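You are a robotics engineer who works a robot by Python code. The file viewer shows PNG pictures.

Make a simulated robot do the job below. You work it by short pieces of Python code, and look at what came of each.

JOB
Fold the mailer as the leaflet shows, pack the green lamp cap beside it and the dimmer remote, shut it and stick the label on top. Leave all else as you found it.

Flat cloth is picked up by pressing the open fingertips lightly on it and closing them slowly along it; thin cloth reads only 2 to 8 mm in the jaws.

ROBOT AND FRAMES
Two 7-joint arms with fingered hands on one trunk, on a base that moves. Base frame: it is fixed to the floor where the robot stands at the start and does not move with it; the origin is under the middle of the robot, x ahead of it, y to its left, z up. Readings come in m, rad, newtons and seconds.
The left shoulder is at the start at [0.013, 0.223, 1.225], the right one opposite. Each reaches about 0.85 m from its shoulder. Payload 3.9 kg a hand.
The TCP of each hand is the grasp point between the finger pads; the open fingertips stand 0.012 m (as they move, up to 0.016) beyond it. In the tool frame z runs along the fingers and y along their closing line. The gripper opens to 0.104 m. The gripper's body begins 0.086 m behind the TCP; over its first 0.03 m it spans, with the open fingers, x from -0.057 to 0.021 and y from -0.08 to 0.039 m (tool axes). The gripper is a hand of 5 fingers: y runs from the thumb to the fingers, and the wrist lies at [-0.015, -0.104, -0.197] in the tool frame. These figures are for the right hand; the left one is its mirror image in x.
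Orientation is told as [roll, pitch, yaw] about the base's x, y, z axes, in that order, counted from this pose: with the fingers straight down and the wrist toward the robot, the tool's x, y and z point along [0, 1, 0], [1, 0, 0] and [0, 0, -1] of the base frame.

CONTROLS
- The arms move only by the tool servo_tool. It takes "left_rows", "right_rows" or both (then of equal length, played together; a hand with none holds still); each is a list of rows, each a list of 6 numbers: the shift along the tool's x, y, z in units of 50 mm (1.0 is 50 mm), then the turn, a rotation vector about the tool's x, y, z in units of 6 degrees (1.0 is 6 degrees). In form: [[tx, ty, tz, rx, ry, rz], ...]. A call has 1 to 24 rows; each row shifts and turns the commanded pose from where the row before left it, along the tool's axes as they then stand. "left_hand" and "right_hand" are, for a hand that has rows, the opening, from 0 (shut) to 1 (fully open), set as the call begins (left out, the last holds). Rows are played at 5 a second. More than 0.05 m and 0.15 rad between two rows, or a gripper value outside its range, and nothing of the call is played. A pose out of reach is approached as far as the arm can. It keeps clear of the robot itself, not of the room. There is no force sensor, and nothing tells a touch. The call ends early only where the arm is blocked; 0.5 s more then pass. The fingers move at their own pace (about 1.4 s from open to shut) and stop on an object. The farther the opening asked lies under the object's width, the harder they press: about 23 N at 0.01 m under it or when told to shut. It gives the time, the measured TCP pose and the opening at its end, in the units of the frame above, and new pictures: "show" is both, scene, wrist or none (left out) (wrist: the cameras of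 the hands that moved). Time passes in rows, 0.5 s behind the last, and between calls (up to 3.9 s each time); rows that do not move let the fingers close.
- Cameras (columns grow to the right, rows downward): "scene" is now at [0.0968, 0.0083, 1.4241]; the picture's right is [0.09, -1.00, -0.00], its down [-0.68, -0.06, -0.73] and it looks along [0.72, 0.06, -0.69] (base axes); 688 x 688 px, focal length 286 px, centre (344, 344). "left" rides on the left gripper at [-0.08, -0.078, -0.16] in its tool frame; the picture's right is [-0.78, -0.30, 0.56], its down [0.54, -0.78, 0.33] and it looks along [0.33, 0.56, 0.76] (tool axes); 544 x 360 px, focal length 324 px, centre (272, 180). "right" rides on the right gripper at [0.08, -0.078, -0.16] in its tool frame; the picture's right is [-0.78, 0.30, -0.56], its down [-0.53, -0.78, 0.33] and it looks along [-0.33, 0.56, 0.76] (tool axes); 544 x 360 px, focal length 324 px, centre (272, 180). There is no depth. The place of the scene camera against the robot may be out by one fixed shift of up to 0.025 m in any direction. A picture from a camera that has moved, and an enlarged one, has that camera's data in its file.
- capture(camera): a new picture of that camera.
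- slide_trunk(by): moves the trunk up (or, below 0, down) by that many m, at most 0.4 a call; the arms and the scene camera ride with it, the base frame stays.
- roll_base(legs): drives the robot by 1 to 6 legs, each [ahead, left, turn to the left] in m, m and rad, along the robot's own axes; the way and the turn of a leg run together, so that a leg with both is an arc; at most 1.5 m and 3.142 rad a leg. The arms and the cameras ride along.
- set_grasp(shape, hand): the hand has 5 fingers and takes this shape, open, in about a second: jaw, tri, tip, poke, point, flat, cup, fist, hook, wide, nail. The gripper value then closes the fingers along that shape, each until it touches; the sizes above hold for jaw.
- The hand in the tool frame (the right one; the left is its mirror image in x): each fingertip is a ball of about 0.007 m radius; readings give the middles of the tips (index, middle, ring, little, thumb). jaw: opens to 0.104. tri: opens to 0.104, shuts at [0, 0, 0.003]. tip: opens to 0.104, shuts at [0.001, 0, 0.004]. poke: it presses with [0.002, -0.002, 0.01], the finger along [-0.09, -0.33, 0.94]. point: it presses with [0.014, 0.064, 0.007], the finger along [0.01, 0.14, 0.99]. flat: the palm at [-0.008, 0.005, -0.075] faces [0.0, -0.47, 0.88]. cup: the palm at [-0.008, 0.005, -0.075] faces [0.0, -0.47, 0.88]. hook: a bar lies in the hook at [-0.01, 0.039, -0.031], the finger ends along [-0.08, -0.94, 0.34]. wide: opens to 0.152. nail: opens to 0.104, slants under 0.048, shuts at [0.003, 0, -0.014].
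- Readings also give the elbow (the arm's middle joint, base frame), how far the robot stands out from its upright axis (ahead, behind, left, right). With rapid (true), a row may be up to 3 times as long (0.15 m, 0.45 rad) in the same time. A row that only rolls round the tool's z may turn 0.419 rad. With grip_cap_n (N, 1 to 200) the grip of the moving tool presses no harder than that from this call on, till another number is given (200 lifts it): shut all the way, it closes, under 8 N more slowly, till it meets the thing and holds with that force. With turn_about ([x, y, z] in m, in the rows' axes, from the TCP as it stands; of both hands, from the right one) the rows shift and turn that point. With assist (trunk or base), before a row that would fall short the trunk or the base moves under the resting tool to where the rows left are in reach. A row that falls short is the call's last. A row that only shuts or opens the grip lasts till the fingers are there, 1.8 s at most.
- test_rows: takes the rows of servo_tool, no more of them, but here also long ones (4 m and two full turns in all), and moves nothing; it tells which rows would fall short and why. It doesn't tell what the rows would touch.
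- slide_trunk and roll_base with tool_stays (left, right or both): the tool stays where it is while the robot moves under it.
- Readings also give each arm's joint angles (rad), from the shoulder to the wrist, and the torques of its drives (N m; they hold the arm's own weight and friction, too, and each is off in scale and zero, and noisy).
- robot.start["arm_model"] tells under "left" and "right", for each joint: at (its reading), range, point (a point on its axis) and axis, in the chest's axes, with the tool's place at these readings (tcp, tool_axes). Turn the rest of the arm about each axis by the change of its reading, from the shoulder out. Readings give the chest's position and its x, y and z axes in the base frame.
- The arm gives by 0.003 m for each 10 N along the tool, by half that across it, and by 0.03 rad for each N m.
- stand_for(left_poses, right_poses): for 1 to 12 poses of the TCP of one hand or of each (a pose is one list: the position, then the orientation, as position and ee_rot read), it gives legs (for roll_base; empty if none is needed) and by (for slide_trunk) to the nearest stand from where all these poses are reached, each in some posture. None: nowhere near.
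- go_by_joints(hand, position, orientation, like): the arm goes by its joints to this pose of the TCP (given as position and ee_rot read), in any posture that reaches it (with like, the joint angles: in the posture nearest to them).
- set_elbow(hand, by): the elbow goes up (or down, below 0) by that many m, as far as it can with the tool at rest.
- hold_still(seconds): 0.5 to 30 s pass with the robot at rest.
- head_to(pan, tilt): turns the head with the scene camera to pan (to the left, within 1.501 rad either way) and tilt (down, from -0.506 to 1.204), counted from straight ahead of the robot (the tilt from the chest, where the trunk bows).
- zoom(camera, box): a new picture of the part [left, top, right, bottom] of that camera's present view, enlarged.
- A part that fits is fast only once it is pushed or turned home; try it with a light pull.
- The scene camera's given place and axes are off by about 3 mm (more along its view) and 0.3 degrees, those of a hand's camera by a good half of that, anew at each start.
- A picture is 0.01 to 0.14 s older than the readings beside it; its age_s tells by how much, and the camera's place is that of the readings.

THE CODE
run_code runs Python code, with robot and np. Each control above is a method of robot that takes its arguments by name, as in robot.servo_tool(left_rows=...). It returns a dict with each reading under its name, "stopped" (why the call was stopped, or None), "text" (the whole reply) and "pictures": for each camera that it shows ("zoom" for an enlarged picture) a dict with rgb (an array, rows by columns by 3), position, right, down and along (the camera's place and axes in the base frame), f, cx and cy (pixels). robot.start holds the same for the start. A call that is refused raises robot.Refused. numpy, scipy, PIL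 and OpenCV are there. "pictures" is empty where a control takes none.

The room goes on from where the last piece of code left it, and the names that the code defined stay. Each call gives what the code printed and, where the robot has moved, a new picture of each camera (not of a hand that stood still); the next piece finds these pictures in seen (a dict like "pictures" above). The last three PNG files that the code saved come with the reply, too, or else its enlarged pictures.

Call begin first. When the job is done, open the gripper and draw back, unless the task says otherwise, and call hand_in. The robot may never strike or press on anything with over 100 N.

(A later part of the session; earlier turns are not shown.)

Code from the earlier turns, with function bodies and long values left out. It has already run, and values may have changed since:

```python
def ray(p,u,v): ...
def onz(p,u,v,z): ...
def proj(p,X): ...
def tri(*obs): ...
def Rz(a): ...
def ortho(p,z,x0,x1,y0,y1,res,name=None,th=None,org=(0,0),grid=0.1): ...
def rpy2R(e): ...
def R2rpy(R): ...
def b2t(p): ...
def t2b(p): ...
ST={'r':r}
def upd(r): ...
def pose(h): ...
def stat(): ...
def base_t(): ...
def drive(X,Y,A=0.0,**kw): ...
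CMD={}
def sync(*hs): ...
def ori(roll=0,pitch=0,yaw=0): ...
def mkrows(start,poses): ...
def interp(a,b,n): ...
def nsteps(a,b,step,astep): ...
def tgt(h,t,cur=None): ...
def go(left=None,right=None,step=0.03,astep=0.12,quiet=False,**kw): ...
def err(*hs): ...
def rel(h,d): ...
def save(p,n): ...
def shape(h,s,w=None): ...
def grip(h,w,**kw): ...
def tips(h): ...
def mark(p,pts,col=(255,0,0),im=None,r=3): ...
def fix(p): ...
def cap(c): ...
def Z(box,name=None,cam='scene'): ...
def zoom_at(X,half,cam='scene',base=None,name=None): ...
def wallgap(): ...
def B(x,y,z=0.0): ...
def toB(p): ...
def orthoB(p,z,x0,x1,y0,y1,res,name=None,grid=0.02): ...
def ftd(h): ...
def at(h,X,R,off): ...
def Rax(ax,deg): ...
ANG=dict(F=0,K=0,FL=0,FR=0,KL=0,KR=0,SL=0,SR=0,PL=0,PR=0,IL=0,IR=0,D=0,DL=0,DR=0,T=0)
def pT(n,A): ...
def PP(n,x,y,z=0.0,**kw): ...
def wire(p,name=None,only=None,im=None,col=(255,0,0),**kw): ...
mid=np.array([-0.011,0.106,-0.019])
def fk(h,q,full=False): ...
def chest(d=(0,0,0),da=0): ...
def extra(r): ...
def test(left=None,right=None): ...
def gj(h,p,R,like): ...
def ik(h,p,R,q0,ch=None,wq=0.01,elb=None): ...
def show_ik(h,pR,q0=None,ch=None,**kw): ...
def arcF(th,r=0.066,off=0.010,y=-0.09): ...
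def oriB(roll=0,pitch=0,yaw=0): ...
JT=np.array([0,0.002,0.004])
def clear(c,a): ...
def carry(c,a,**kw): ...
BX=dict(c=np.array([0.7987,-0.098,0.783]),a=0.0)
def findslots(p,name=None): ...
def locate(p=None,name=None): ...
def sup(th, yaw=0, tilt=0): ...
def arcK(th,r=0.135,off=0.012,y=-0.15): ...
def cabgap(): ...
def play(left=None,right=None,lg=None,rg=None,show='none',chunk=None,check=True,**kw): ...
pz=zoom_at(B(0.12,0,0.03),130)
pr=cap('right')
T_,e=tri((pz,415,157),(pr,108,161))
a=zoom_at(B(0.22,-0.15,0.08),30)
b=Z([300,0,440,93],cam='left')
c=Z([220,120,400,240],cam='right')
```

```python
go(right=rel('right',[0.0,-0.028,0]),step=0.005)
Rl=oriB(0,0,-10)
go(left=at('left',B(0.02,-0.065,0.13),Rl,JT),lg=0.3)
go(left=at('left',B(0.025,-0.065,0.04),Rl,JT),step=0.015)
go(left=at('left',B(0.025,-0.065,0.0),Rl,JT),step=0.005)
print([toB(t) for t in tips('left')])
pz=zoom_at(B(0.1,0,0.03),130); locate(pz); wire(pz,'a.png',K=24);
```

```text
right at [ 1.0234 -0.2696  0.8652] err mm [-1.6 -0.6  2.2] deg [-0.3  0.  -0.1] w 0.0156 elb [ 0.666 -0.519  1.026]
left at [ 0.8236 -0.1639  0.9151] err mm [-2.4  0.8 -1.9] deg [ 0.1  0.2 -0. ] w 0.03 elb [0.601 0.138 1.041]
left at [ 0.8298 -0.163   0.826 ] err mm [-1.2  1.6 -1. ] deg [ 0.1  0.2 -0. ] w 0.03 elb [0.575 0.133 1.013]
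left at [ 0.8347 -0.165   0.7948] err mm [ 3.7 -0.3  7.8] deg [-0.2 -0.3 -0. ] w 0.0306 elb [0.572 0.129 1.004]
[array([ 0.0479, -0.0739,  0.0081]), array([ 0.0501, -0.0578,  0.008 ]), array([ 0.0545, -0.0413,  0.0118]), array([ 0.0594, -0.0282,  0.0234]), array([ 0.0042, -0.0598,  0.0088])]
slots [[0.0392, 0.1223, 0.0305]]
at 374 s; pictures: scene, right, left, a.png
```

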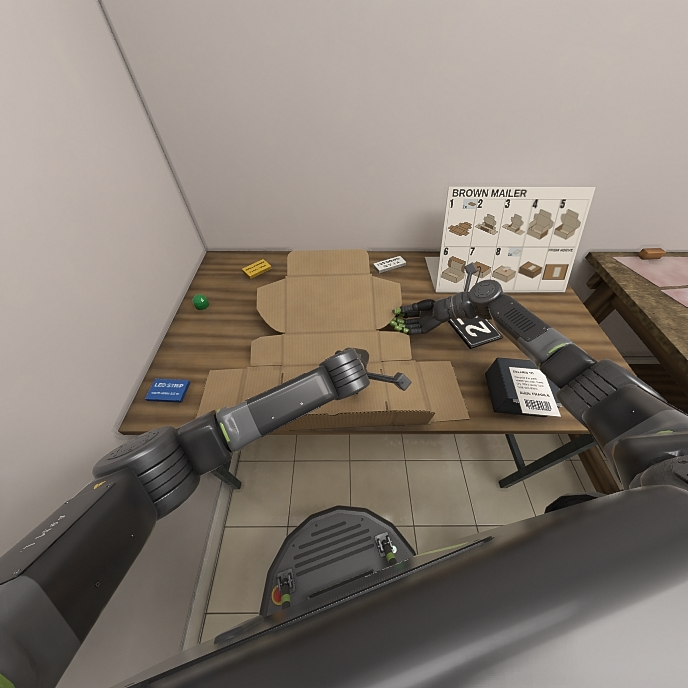

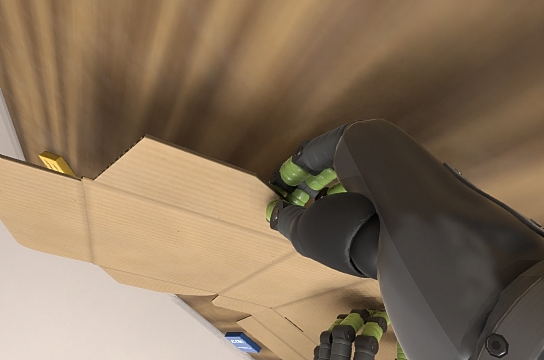

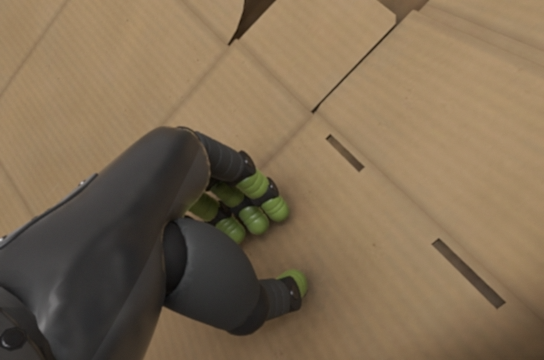

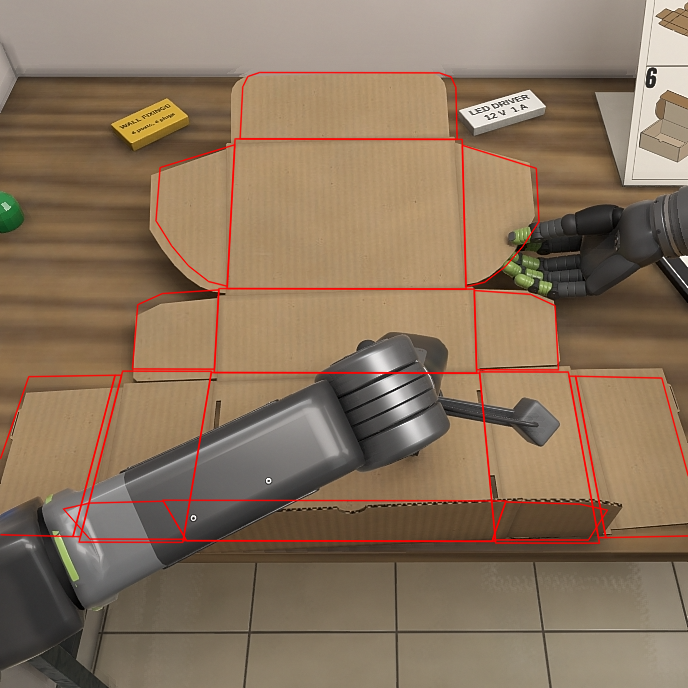

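```python
def fitfloor(obs,apply=True):
    # obs: (picture,u,v,(x,y[,z]) in the blank's frame)
    P=np.array([b2t(onz(p,u,v,BX['c'][2]+(m[2] if len(m)>2 else 0)))[:2] for p,u,v,m in obs]); M=np.array([m[:2] for _,_,_,m in obs])
    Pm,Mm=P-P.mean(0),M-M.mean(0)
    a=np.arctan2((Mm[:,0]*Pm[:,1]-Mm[:,1]*Pm[:,0]).sum(),(Mm*Pm).sum())
    t=P.mean(0)-Rz(a)[:2,:2]@M.mean(0)
    print('fit',t,round(a,4),'res mm',((P-(M@Rz(a)[:2,:2].T+t))*1000).round(1).tolist())
    if apply: BX.update(c=np.array([t[0],t[1],BX['c'][2]]),a=a)
pl=cap('left')
fitfloor([(pl,345,152,(0.0463,-0.128)),(pl,468,273,(-0.0463,-0.128)),(pz,27,394,(0.082,0.317)),(pz,667,369,(0.082,-0.317))])
print([toB(t) for t in tips('right')])
grip('right',0.55); play(right=[CMD['right']]*3)
print([toB(t) for t in tips('right')])
go(right=rel('right',[0,0.028,0.0]),step=0.006)
grip('right',0); play(right=[CMD['right']]*12)
print(ST['r']['right_width'],ftd('right'),[toB(t) for t in tips('right')])
wire(zoom_at(B(0.16,-0.08,0.03),70),'a.png',K=24);
```

```text
fit [ 0.8049 -0.1077] 0.0494 res mm [[1.4, 2.1], [1.6, 2.5], [-1.6, -0.1], [-1.4, -4.5]]
[array([ 0.2215, -0.1694,  0.0519]), array([ 0.2072, -0.1673,  0.045 ]), array([ 0.1898, -0.1665,  0.0431]), array([ 0.1729, -0.1769,  0.0417]), array([ 0.2137, -0.1759,  0.0627])]
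[array([ 0.2277, -0.1713,  0.0448]), array([ 0.2111, -0.1678,  0.0383]), array([ 0.1922, -0.1687,  0.0391]), array([ 0.178 , -0.1763,  0.0372]), array([ 0.2023, -0.1698,  0.1157])]
right at [ 1.0248 -0.2444  0.8645] err mm [-0.2 -3.4  1.5] deg [-0.5 -0.2 -0. ] w 0.0597 elb [ 0.671 -0.51   1.026]
0.0433 [[ 0.0058  0.0358  0.0038]
 [-0.0107  0.0381  0.0042]
 [-0.0269  0.0356 -0.0003]
 [-0.0433  0.0434 -0.0129]
 [-0.0002 -0.012   0.0013]] [array([ 0.2292, -0.1446,  0.0486]), array([ 0.2142, -0.1411,  0.0424]), array([ 0.1973, -0.1425,  0.0407]), array([ 0.1813, -0.1519,  0.0288]), array([ 0.2114, -0.1451,  0.0934])]
at 390 s; pictures: scene, right, a.png
```

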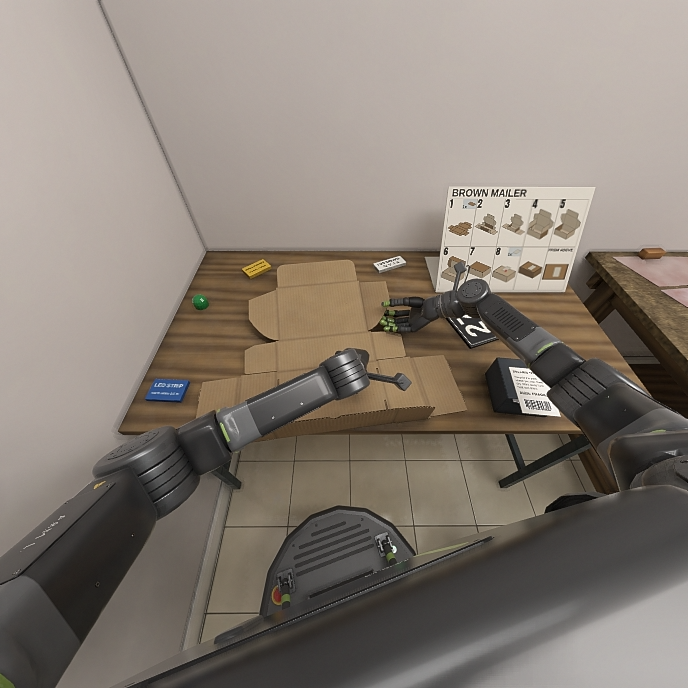

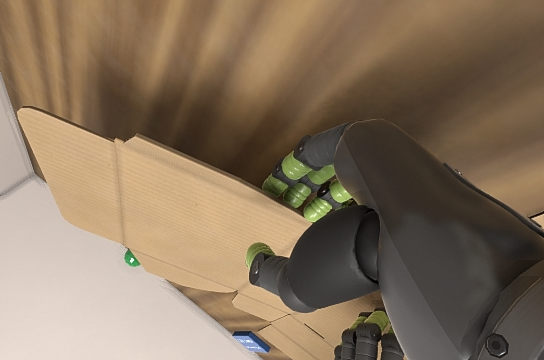

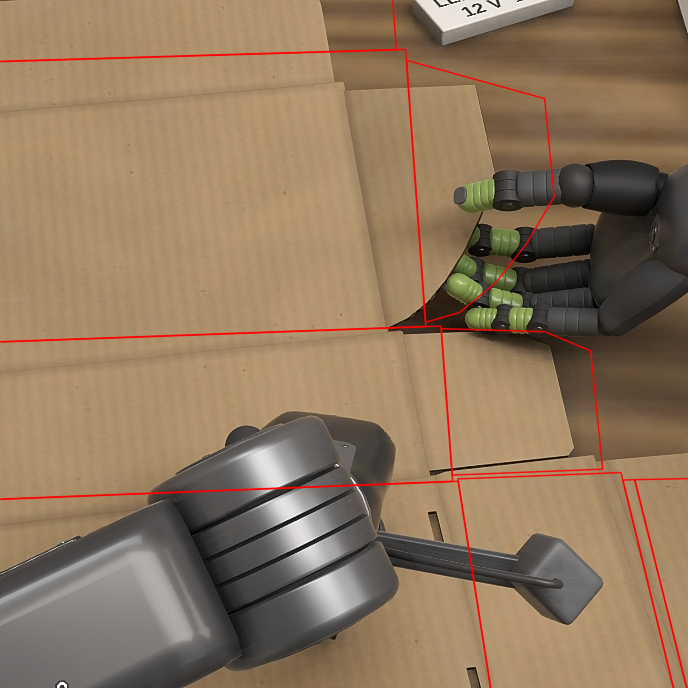

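```python
play(right=[CMD['right']]*20); print(ST['r']['right_width'])
go(left=rel('left',[0,0,0.05]))
grip('left',1.0); play(left=[CMD['left']]*3); print(ST['r']['right_width'])
go(right=rel('right',[0.003,-0.045,0]),step=0.005)
Rl=oriB(0,0,-40)
go(left=at('left',B(0.005,-0.05,0.05),Rl,JT),step=0.02)
pz=zoom_at(B(0.1,0,0.03),130); wire(pz,'a.png',K=20);
print([toB(t) for t in tips('left')])
```

```text
0.0432
left at [ 0.8304 -0.1658  0.8354] err mm [-0.7 -1.1 -1.6] deg [ 0.1  0.1 -0. ] w 0.0321 elb [0.579 0.131 1.011]
0.0148
right at [ 1.0273 -0.2871  0.8631] err mm [-0.7 -1.1  0.1] deg [-0.3  0.  -0.1] w 0.0147 elb [ 0.665 -0.522  1.03 ]
left at [ 0.811  -0.1564  0.8353] err mm [ 0.2 -0.3 -1.7] deg [ 0.4  0.1 -0.1] w 0.0995 elb [0.581 0.18  1.034]
[array([ 0.044 , -0.0914,  0.0488]), array([ 0.0558, -0.0784,  0.0485]), array([ 0.0672, -0.0655,  0.052 ]), array([ 0.0729, -0.0504,  0.0694]), array([-0.0418, -0.0106,  0.0502])]
at 407 s; pictures: scene, right, left, a.png
```

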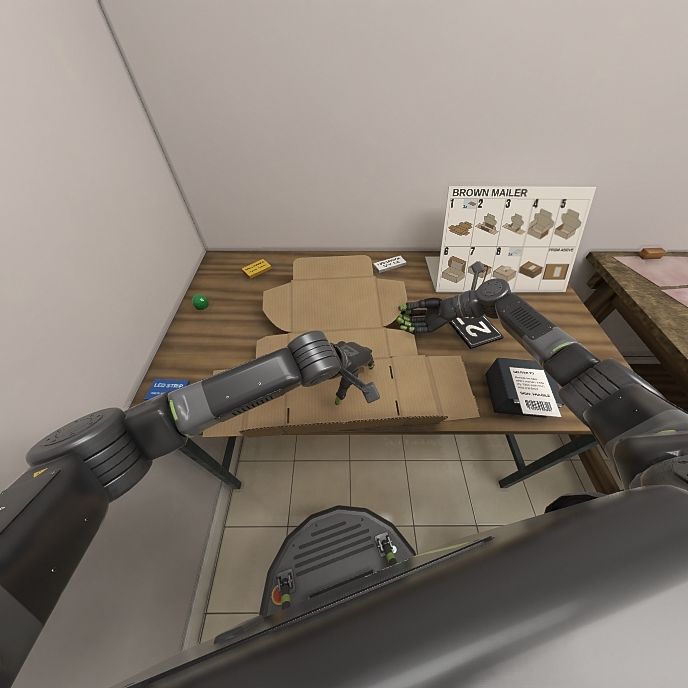

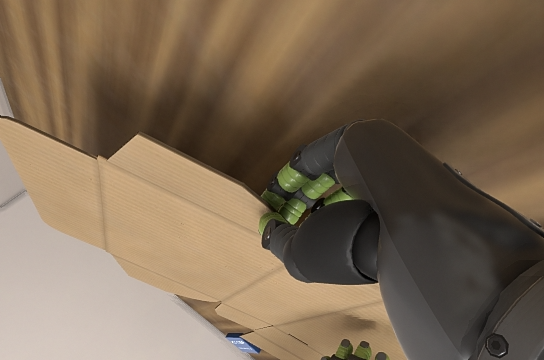

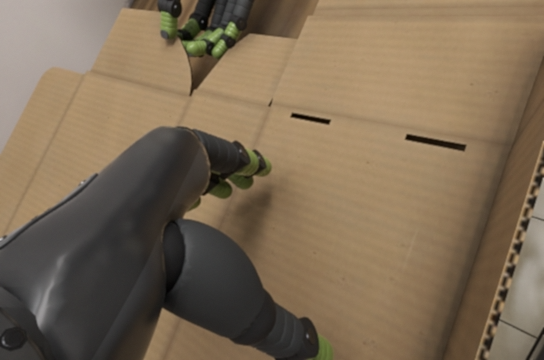

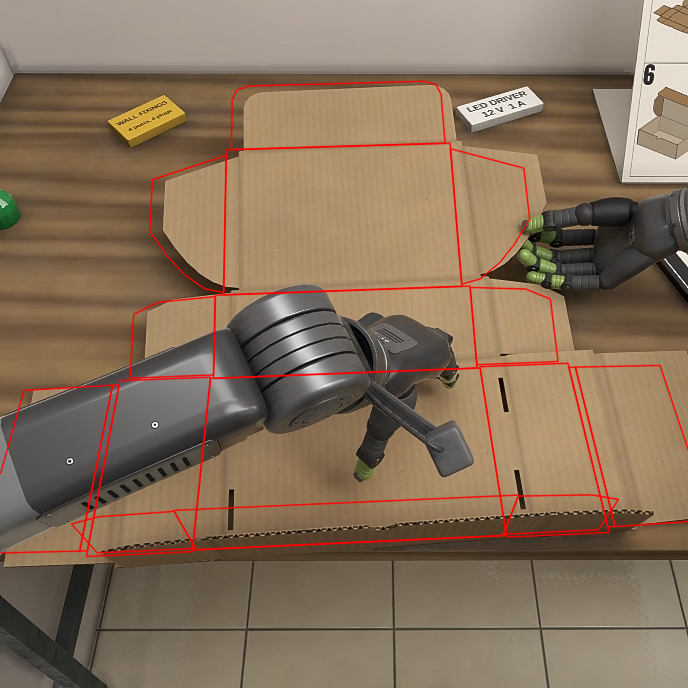

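```python
go(left=at('left',B(-0.005,-0.07,0.03),Rl,JT),step=0.01)
go(left=at('left',B(-0.005,-0.07,-0.004),Rl,JT),step=0.005)
print([toB(t) for t in tips('left')],ST['r']['left_joint torques'])
pz=zoom_at(B(0.05,0,0.0),130); locate(pz); wire(pz,'a.png',K=20);
print([toB(t) for t in tips('right')])
```

```text
left at [ 0.8018 -0.1757  0.8149] err mm [ 0.   1.  -2.1] deg [ 0.3  0.2 -0. ] w 0.0995 elb [0.58  0.164 1.024]
left at [ 0.8048 -0.176   0.7931] err mm [ 3.1  0.7 10.1] deg [-0.7 -1.6  0.3] w 0.104 elb [0.574 0.162 1.013]
[array([ 0.0373, -0.1104,  0.0086]), array([ 0.0512, -0.0974,  0.0089]), array([ 0.0602, -0.0843,  0.012 ]), array([ 0.0653, -0.0688,  0.0293]), array([-0.0493, -0.0307,  0.0066])] [4.07, -0.43, -1.95, 0.8, 1.02, -0.85, -0.14]
slots [[0.049, -0.1508, 0.036]]
[array([ 0.2231, -0.1868,  0.0593]), array([ 0.208 , -0.1837,  0.0508]), array([ 0.1912, -0.1835,  0.048 ]), array([ 0.1774, -0.1927,  0.0354]), array([ 0.2139, -0.1909,  0.0702])]
at 409 s; pictures: scene, left, a.png
```

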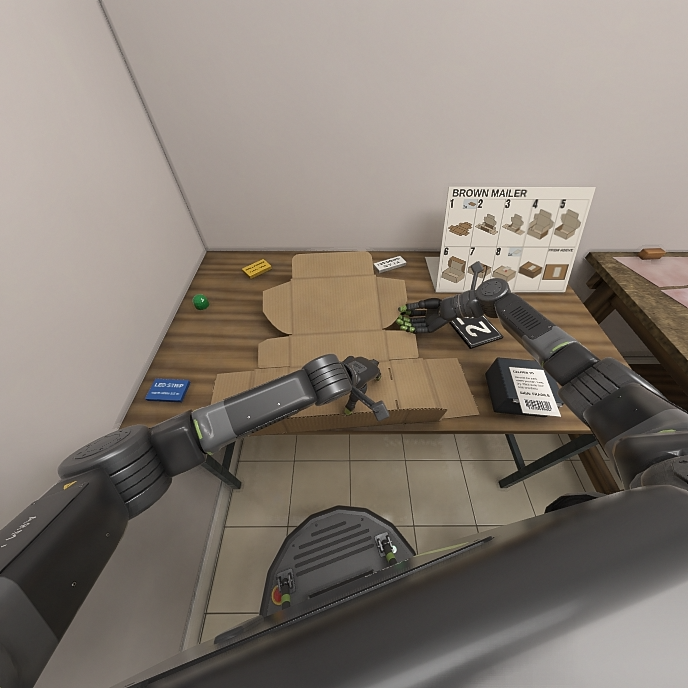

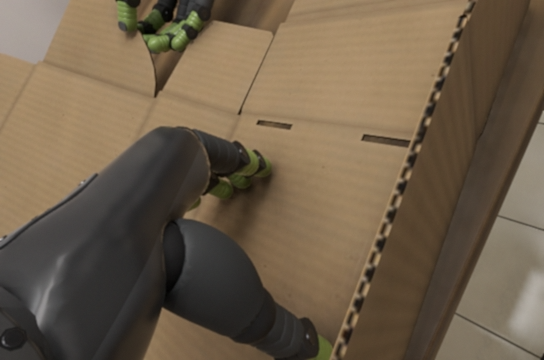

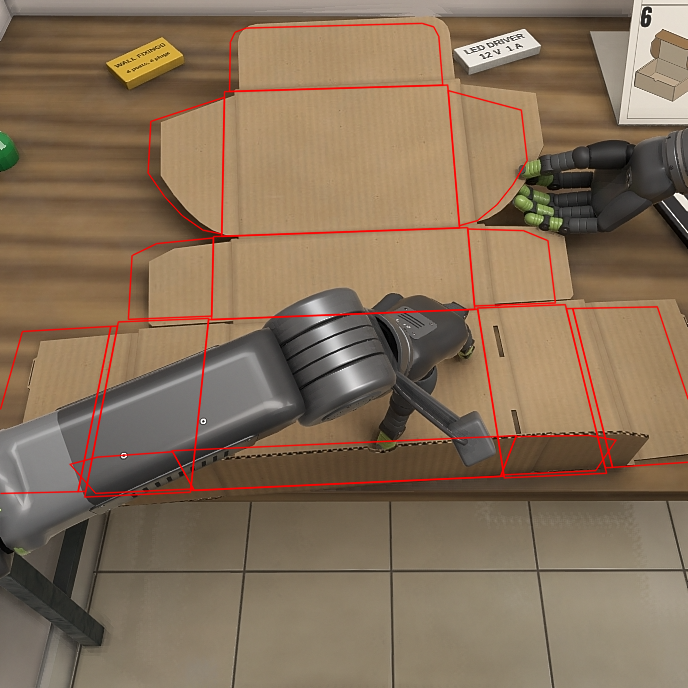

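```python
pl=cap('left')
fitfloor([(pl,274,125,(0.0463,-0.128)),(pz,498,341,(0.0463,-0.128)),(pz,39,342,(0.082,0.317)),(pz,676,300,(0.082,-0.317))])
grip('right',0.6); play(right=[CMD['right']]*3)
T=[toB(t) for t in tips('right')]; print(T)
IT=ftd('right')[0].copy()
go(right=at('right',B(*(T[0]+[0.008,0.003,0.012])),sup(36,5,0),IT),step=0.005,astep=0.06)
go(right=at('right',B(T[0][0]+0.008,-0.135,T[0][2]+0.012),sup(36,5,0),IT),step=0.006)
print([toB(t) for t in tips('right')])
wire(zoom_at(B(0.16,-0.08,0.03),70),'a.png',K=27);
```

```text
fit [ 0.8046 -0.1298] 0.0829 res mm [[2.1, 3.5], [0.3, -1.5], [-0.9, 0.4], [-1.5, -2.3]]
[array([ 0.2243, -0.1733,  0.0372]), array([ 0.2083, -0.17  ,  0.0348]), array([ 0.1915, -0.1699,  0.0367]), array([ 0.174 , -0.1778,  0.0331]), array([ 0.1982, -0.1711,  0.1189])]
right at [ 1.0171 -0.2864  0.8672] err mm [-1.7  0.3  0.9] deg [-0.1  0.2 -0.2] w 0.0629 elb [ 0.65  -0.516  1.011]
right at [ 1.0138 -0.252   0.8684] err mm [-2.2 -0.5  2.1] deg [-0.1 -0.  -0.3] w 0.0629 elb [ 0.655 -0.509  1.007]
[array([ 0.2259, -0.1365,  0.0582]), array([ 0.2124, -0.1356,  0.0471]), array([ 0.1998, -0.1364,  0.0385]), array([ 0.1855, -0.1463,  0.0302]), array([ 0.1753, -0.1358,  0.1172])]
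at 416 s; pictures: scene, right, left, a.png
```

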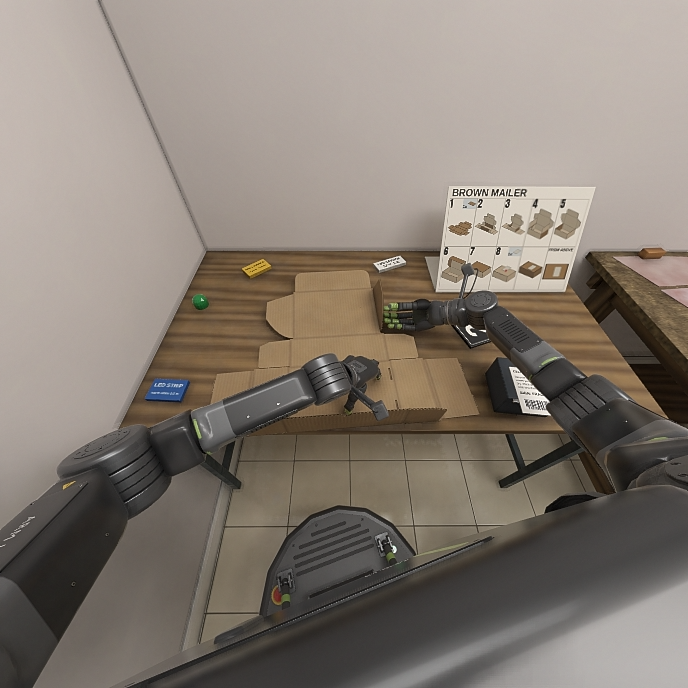

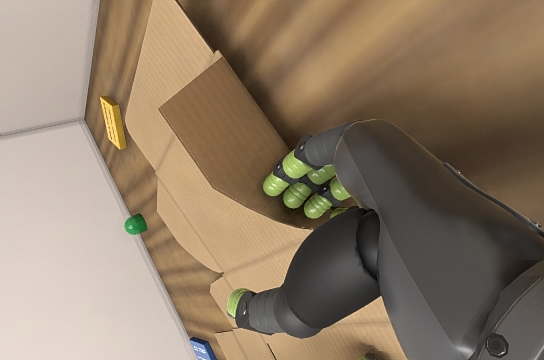

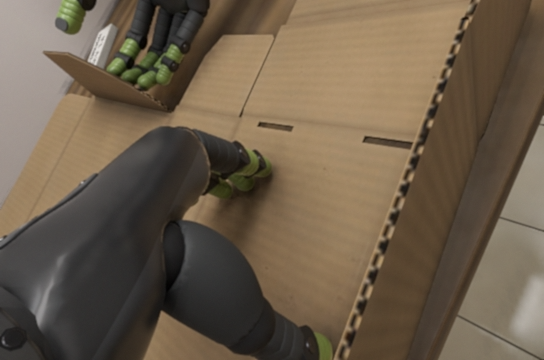

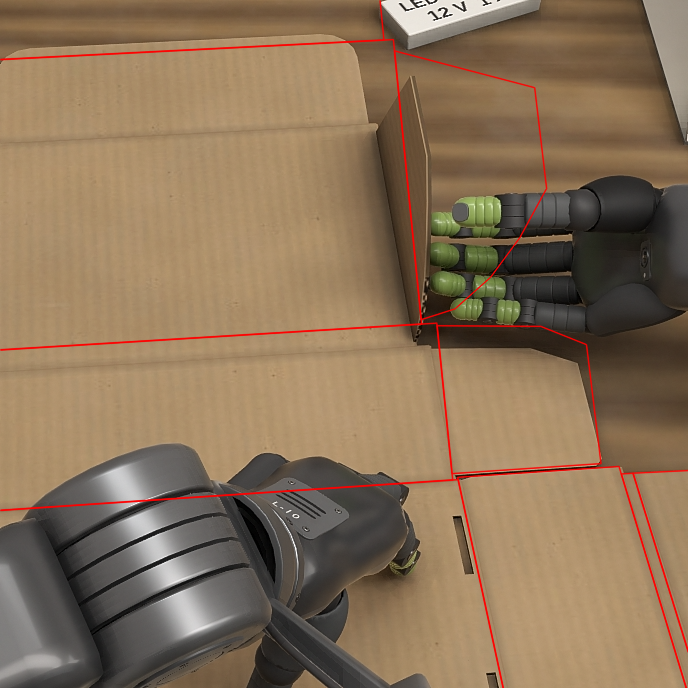

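```python
go(right=at('right',B(0.235,-0.215,0.03),sup(10,8,-15),IT),step=0.01,astep=0.08)
go(right=at('right',B(0.245,-0.215,0.012),sup(5,8,-20),IT),step=0.01,astep=0.08)
pz=zoom_at(B(0.2,-0.1,0.03),55); pr=cap('right'); pl=cap('left')
save(pz,'a.png')
```

```text
right at [ 1.0418 -0.3162  0.8575] err mm [-2.1  0.9  0.1] deg [-0.1  0.1 -0.2] w 0.0625 elb [ 0.698 -0.519  1.059]
right at [ 1.058  -0.3128  0.8371] err mm [-0.1 -0.8 -2.4] deg [-0.1  0.  -0.1] w 0.0625 elb [ 0.723 -0.483  1.073]
at 423 s; pictures: scene, right, a.png
```

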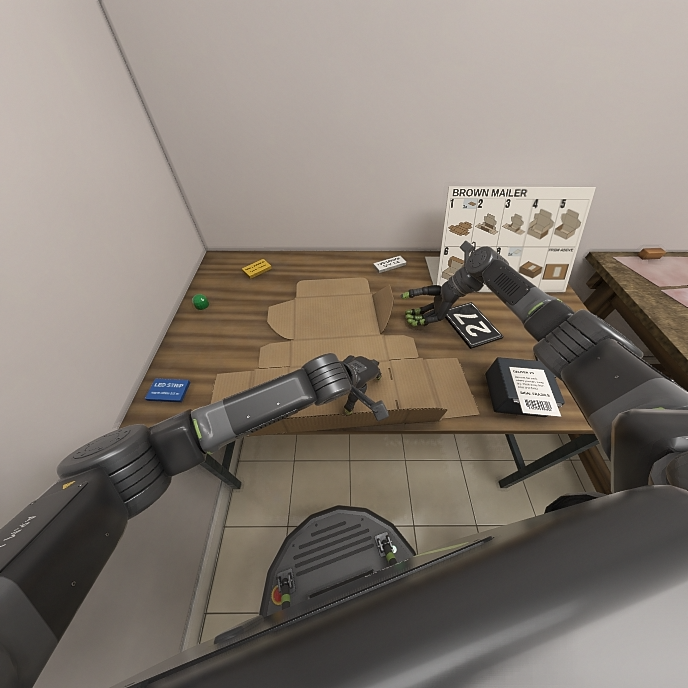

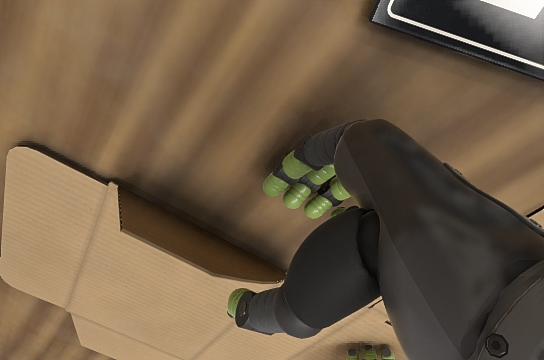

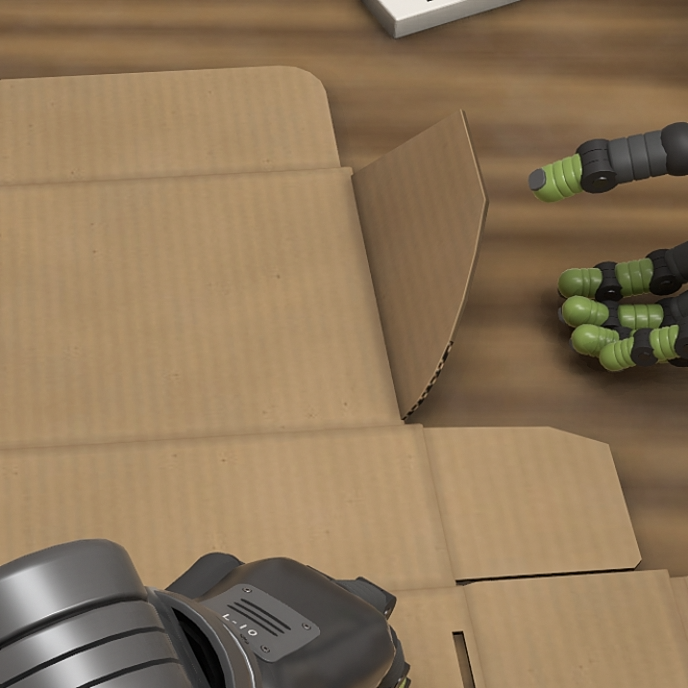

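```python
for n,a,b in (('T',(351,167),(116,183)),('A',(463,110),(121,230))):
    X,e=tri((pz,*a),(pr,*b)); print(n,toB(b2t(X)),np.round(e,4))
ANG['DR']=50
go(right=rel('right',[-0.01,-0.02,0.09]))
go(right=at('right',B(0.225,-0.22,0.10),sup(0,8,30),mid))
shape('right','flat',1)
go(left=rel('left',[0,0,0.125]))
go(left=(B(-0.089,0.0,0.135),oriB()),lg=0.45)
go(left=(B(-0.089,0.0,0.055),oriB()),step=0.02)
grip('left',0); play(left=[CMD['left']]*5)
go(left=(B(-0.092,0.0,0.185),oriB(0,10,0)),step=0.01)
stat()
pz=zoom_at(B(0.15,-0.05,0.03),90,name='a.png'); pr=cap('right')
```

```text
T [ 0.3446 -0.125   0.005 ] [0.001 0.001]
A [ 0.3121 -0.168   0.0697] [0.001 0.001]
right at [ 1.0474 -0.3303  0.9281] err mm [-0.6  1.6 -1.4] deg [-0.1  0.  -0.1] w 0.0625 elb [ 0.712 -0.53   1.1  ]
{'right hand would fall short': 'row 7, 8 (row 7: the arm is stretched; short by 0.008 m and 0.105 rad; the last pose is in reach with the trunk moved by -0.15 m; with assist the robot looks for a place from which the rows are in reach)'}
Traceback (most recent call last):
  File "code64", line 6, in <module>
    go(right=at('right',B(0.225,-0.22,0.10),sup(0,8,30),mid))
    ~~^^^^^^^^^^^^^^^^^^^^^^^^^^^^^^^^^^^^^^^^^^^^^^^^^^^^^^^
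  File "code11", line 41, in go
    r=play(**{h:interp(CMD[h],T[h],n) for h in T},**kw)
  File "code50", line 12, in play
    if bad: print(bad); raise RuntimeError('would fall short')
                        ^^^^^^^^^^^^^^^^^^^^^^^^^^^^^^^^^^^^^^
RuntimeError: would fall short
at 426 s; pictures: scene, right
```

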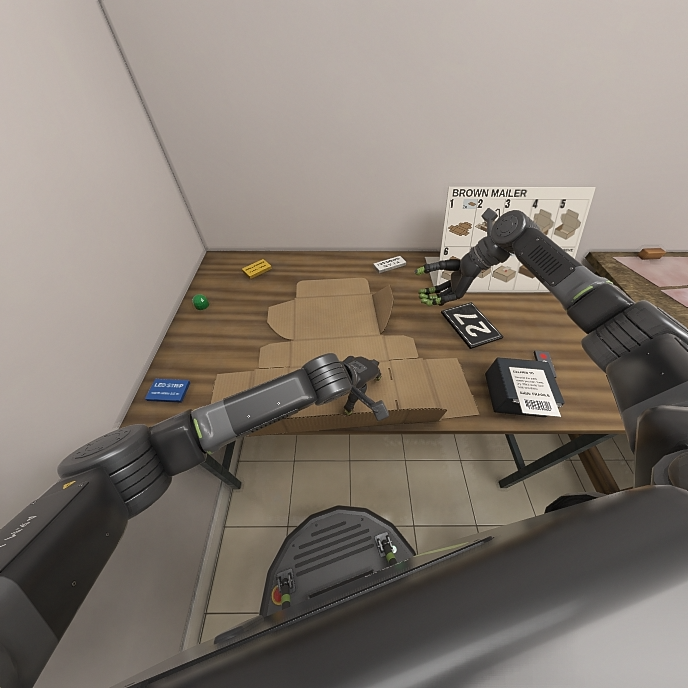

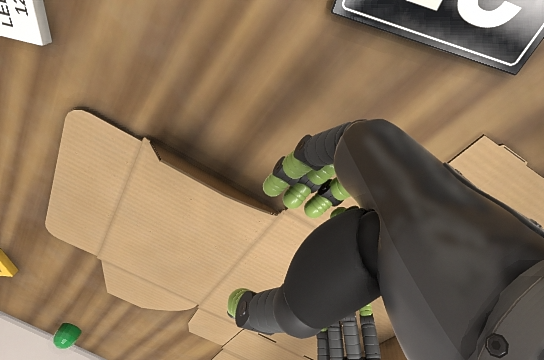

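```python
grip('right',1.0)
go(left=rel('left',[0,0,0.125]))
go(left=(B(-0.089,0.0,0.135),oriB()),lg=0.45)
go(left=(B(-0.089,0.0,0.055),oriB()),step=0.02)
grip('left',0); play(left=[CMD['left']]*5)
go(left=(B(-0.092,0.0,0.185),oriB(0,10,0)),step=0.01)
IT=ftd('right')[0].copy(); Rs=sup(0,8,-15)
go(right=at('right',B(0.225,-0.20,0.02),Rs,IT),step=0.02)
pz=zoom_at(B(0.15,-0.05,0.03),70,name='a.png'); pr=cap('right')
```

```text
left at [ 0.8024 -0.1749  0.9054] err mm [ 0.7  1.7 -2.6] deg [0.1 0.1 0.1] w 0.1039 elb [0.602 0.171 1.06 ]
left at [ 0.715  -0.1359  0.9182] err mm [-0.9  1.2  0.2] deg [ 0.1 -0.1  0.1] w 0.0466 elb [0.573 0.154 1.012]
left at [ 0.7148 -0.1346  0.8369] err mm [-1.1  2.5 -1.1] deg [ 0.1 -0.1  0.1] w 0.0466 elb [0.548 0.167 0.992]
left at [ 0.7119 -0.1376  0.966 ] err mm [-1.  -0.2 -2. ] deg [ 0.2  0.1 -0. ] w 0.0002 elb [0.615 0.158 1.075]
right at [ 1.0374 -0.2976  0.86  ] err mm [-2.3  0.4  0.4] deg [-0.  -0.  -0.2] w 0.0951 elb [ 0.718 -0.502  1.07 ]
at 449 s; pictures: scene, right, left, a.png
```

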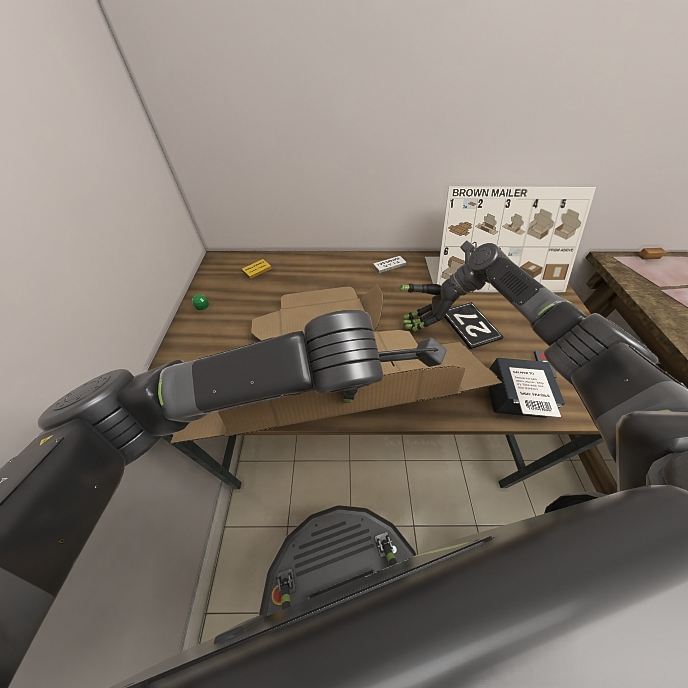

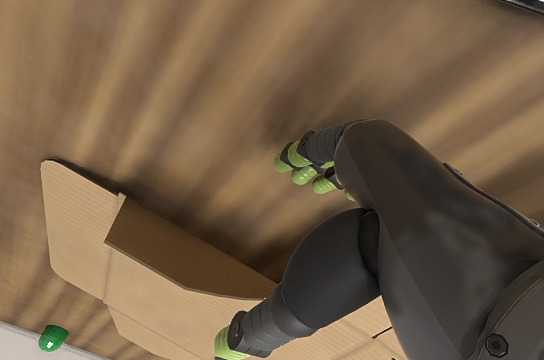

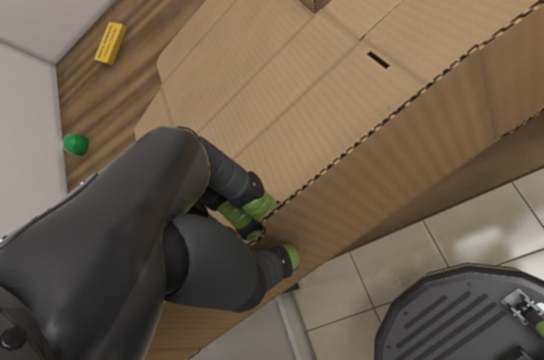

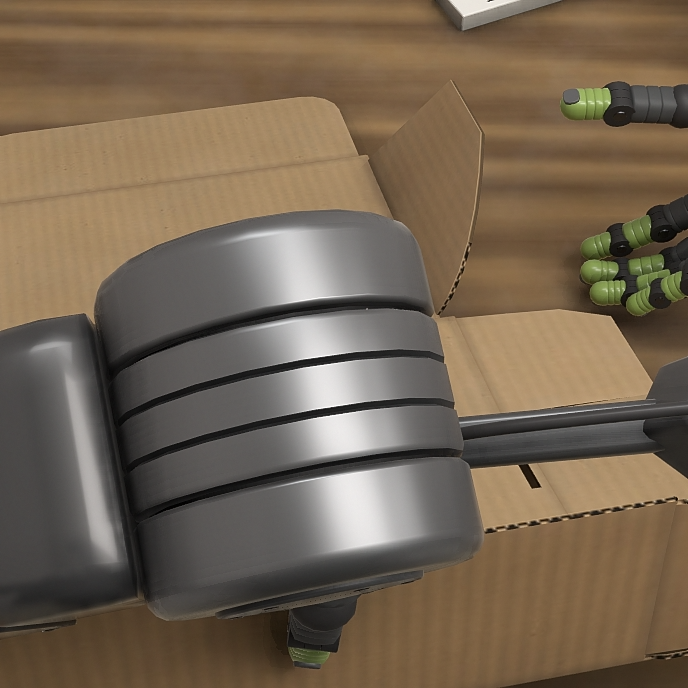

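```python
for n,a,b in (('T',(366,154),(124,195)),('A',(451,80),(104,243)),('B',(483,136),(184,290))):
    X,e=tri((pz,*a),(pr,*b)); print(n,toB(b2t(X)),np.round(e,4))
for z in (0.04,0.05,0.06): print(toB(b2t(onz(pz,437,315,0.783+z))))
print([toB(t) for t in tips('right')],ftd('right'),IT)
```

```text
T [ 0.316  -0.0809  0.0156] [0.001 0.001]
A [ 0.3025 -0.1259  0.0859] [0.0005 0.0005]
B [ 0.2443 -0.1331  0.0967] [0.0024 0.0024]
[ 0.161 -0.101  0.04 ]
[ 0.1527 -0.0989  0.05  ]
[ 0.1443 -0.0968  0.06  ]
[array([ 0.2227, -0.1995,  0.0204]), array([ 0.2062, -0.196 ,  0.0187]), array([ 0.1895, -0.1986,  0.0194]), array([ 0.1722, -0.2129,  0.0278]), array([ 0.22  , -0.1709,  0.1344])] [[ 0.0064  0.0578  0.0029]
 [-0.0105  0.0592  0.0044]
 [-0.0266  0.0598 -0.0006]
 [-0.0417  0.056  -0.0188]
 [-0.0003 -0.0595  0.0003]] [0.0064 0.0578 0.0029]
at 449 s; pictures: none, as the robot has not moved
```

```python
Rs=sup(0,4,-15)
go(right=at('right',B(0.222,-0.16,0.012),Rs,IT),step=0.015)
go(right=at('right',B(0.222,-0.066,0.012),Rs,IT),step=0.012)
i1=cap('right')['rgb']
go(right=at('right',B(0.226,-0.066,0.04),sup(8,4,-5),IT),step=0.008,astep=0.05)
go(left=(B(-0.098,0.0,0.057),oriB(0,-6,0)),step=0.01)
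print([toB(t) for t in tips('right')])
save(np.vstack([i1,cap('right')['rgb']]),'b.png')
pz=zoom_at(B(0.12,0,0.03),120,name='a.png');
```

```text
right at [ 1.0318 -0.259   0.8526] err mm [-0.7 -0.3  1. ] deg [-0.4 -0.3 -0. ] w 0.0951 elb [ 0.725 -0.478  1.062]
right at [ 1.0251 -0.1655  0.8499] err mm [ 0.4 -0.4 -1.7] deg [-0.3 -0.3 -0.2] w 0.0951 elb [ 0.73  -0.441  1.054]
right at [ 1.0202 -0.1767  0.8789] err mm [-0.7 -1.3 -0.5] deg [-0.2 -0.1 -0.4] w 0.0947 elb [ 0.705 -0.471  1.036]
left at [ 0.704  -0.1362  0.8402] err mm [-2.9  1.7  0.2] deg [ 0.2  0.2 -0.3] w 0.0002 elb [0.596 0.17  1.045]
[array([ 0.2248, -0.0669,  0.0386]), array([ 0.2086, -0.0642,  0.0356]), array([ 0.1924, -0.0681,  0.0331]), array([ 0.1739, -0.0847,  0.0347]), array([ 0.2018, -0.0585,  0.1545])]
at 460 s; pictures: scene, right, left, b.png, a.png
```

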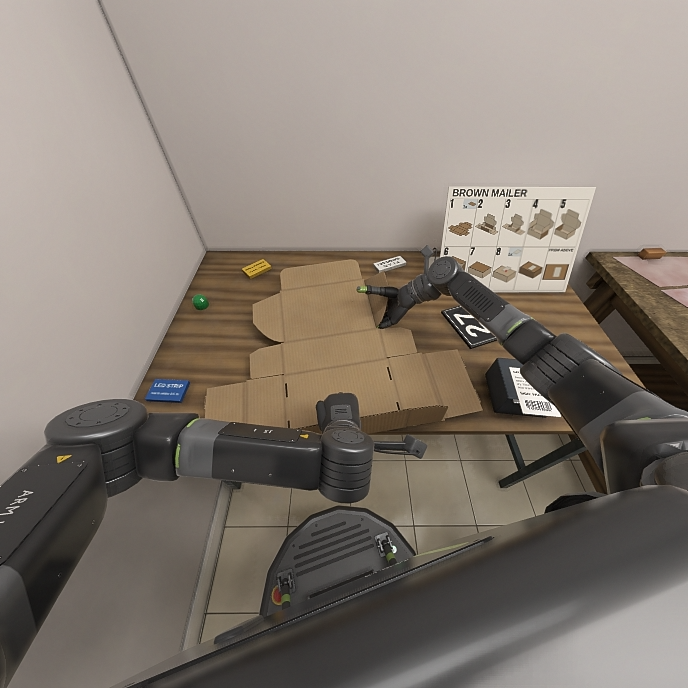

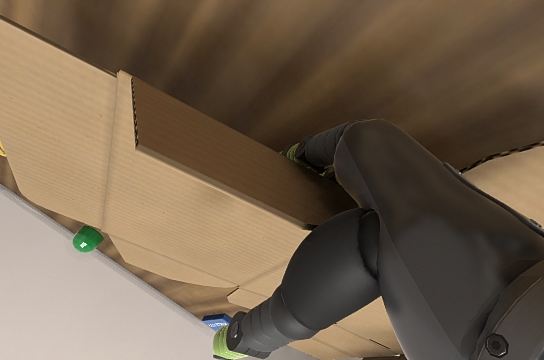

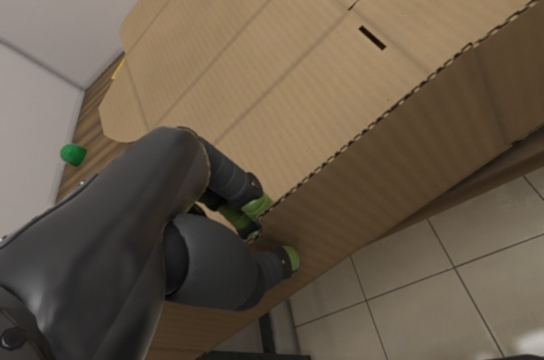

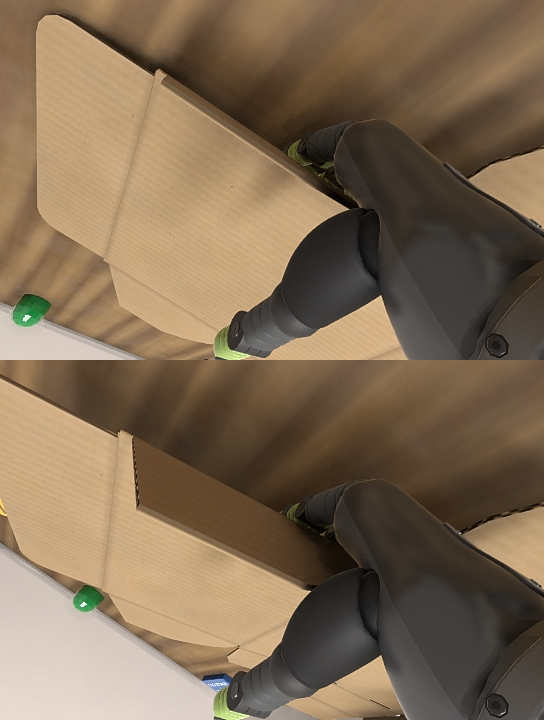

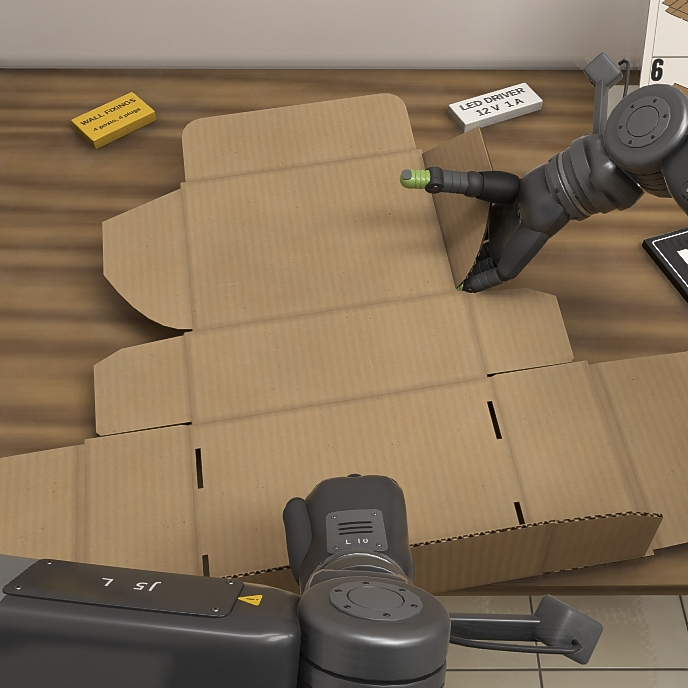

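```python
for w in (0.6,0.3,0.0):
    grip('right',w); play(right=[CMD['right']]*5)
    print(w,ST['r']['right_width'],ftd('right')[[0,1,4]].tolist())
play(right=[CMD['right']]*12); print(ST['r']['right_width'],ftd('right'),[toB(t) for t in tips('right')])
pz=zoom_at(B(0.2,-0.08,0.05),50,name='a.png');
```

```text
0.6 0.0322 [[0.0059, 0.0204, 0.0038], [-0.0114, 0.0235, 0.0038], [-0.0002, -0.0217, 0.0018]]
0.3 0.0301 [[0.0058, 0.0215, 0.0038], [-0.0112, 0.0231, 0.0048], [0.0007, -0.0229, 0.0034]]
0.0 0.009 [[0.0051, 0.0082, 0.0036], [-0.0114, 0.013, 0.0038], [-0.0014, -0.0018, -0.0009]]
0.006 [[ 0.0054  0.0064  0.0039]
 [-0.0114  0.0074  0.0033]
 [-0.0282  0.0127 -0.0014]
 [-0.0427  0.0143 -0.0116]
 [-0.0025 -0.0049  0.0011]] [array([ 0.2169, -0.0621,  0.0906]), array([ 0.2004, -0.0617,  0.0871]), array([ 0.1842, -0.0659,  0.0797]), array([ 0.1694, -0.0752,  0.0769]), array([ 0.2072, -0.0633,  0.1007])]
at 471 s; pictures: scene, right, a.png
```

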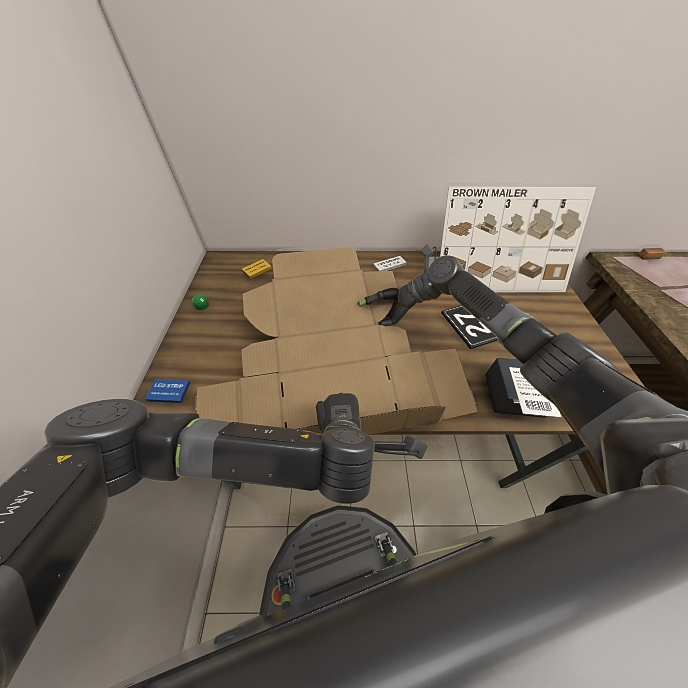

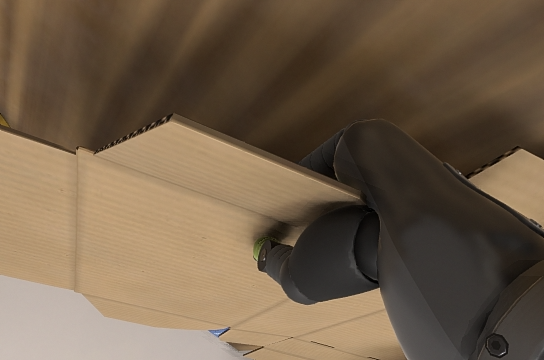

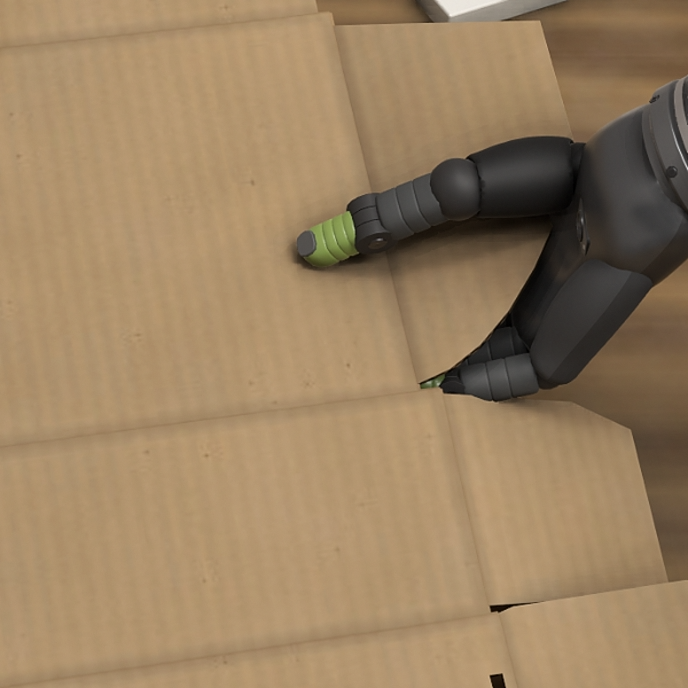

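```python
BX.update(c=np.array([0.812,-0.085,0.783]),a=0.0)
go(left=(B(-0.100,0.0,0.055),oriB(0,-12,0)),right=(B(0.222,-0.100,0.068),sup(16,4,-3)),step=0.005,astep=0.03)
grip('left',0.45); play(left=[CMD['left']]*3)
go(left=rel('left',[0,0,0.09]))
Rl=oriB(0,0,-25)
go(left=at('left',B(-0.008,-0.03,0.14),Rl,JT),lg=0.95)
go(left=at('left',B(-0.003,-0.03,0.04),Rl,JT),step=0.015)
go(left=at('left',B(-0.003,-0.03,-0.004),Rl,JT),right=(B(0.213,-0.100,0.066),sup(28,4,0)),step=0.005)
print([toB(t) for t in tips('left')])
pz=zoom_at(B(0.08,0,0.0),120); locate(pz); wire(pz,'a.png',K=28,DR=15);
```

```text
left at [ 0.7115 -0.0847  0.8366] err mm [-0.5  0.3 -1.4] deg [ 0.2  0.  -0.4] w 0.0002 elb [0.577 0.228 1.063]
right at [ 1.0343 -0.1863  0.85  ] err mm [ 0.3 -1.3 -1. ] deg [-0.  -0.4 -0.7] w 0.0045 elb [ 0.691 -0.47   1.015]
left at [ 0.7113 -0.0852  0.926 ] err mm [-0.7 -0.2 -2. ] deg [ 0.1 -0.   0.1] w 0.0468 elb [0.597 0.233 1.101]
left at [ 0.8007 -0.1132  0.9239] err mm [-1.5  0.9 -3.1] deg [-0.1  0.   0.4] w 0.0961 elb [0.618 0.233 1.157]
left at [ 0.8057 -0.1122  0.8236] err mm [-1.5  1.9 -3.4] deg [-0.1 -0.   0.4] w 0.096 elb [0.607 0.219 1.1  ]
left at [ 0.8088 -0.1139  0.7924] err mm [1.7 0.3 9.4] deg [-0.6 -1.4 -0.2] w 0.0981 elb [0.602 0.208 1.082]
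right at [ 1.0249 -0.1848  0.8486] err mm [-0.1  0.2 -0.4] deg [-0.1 -0.6 -0.2] w 0.0 elb [ 0.671 -0.475  0.998]
[array([ 0.0452, -0.0576,  0.0081]), array([ 0.0526, -0.0412,  0.0073]), array([ 0.0602, -0.0279,  0.01  ]), array([ 0.0624, -0.0135,  0.0278]), array([-0.0557, -0.0026,  0.0053])]
slots [[0.0385, -0.1407, 0.036]]
at 486 s; pictures: scene, right, left, a.png
```

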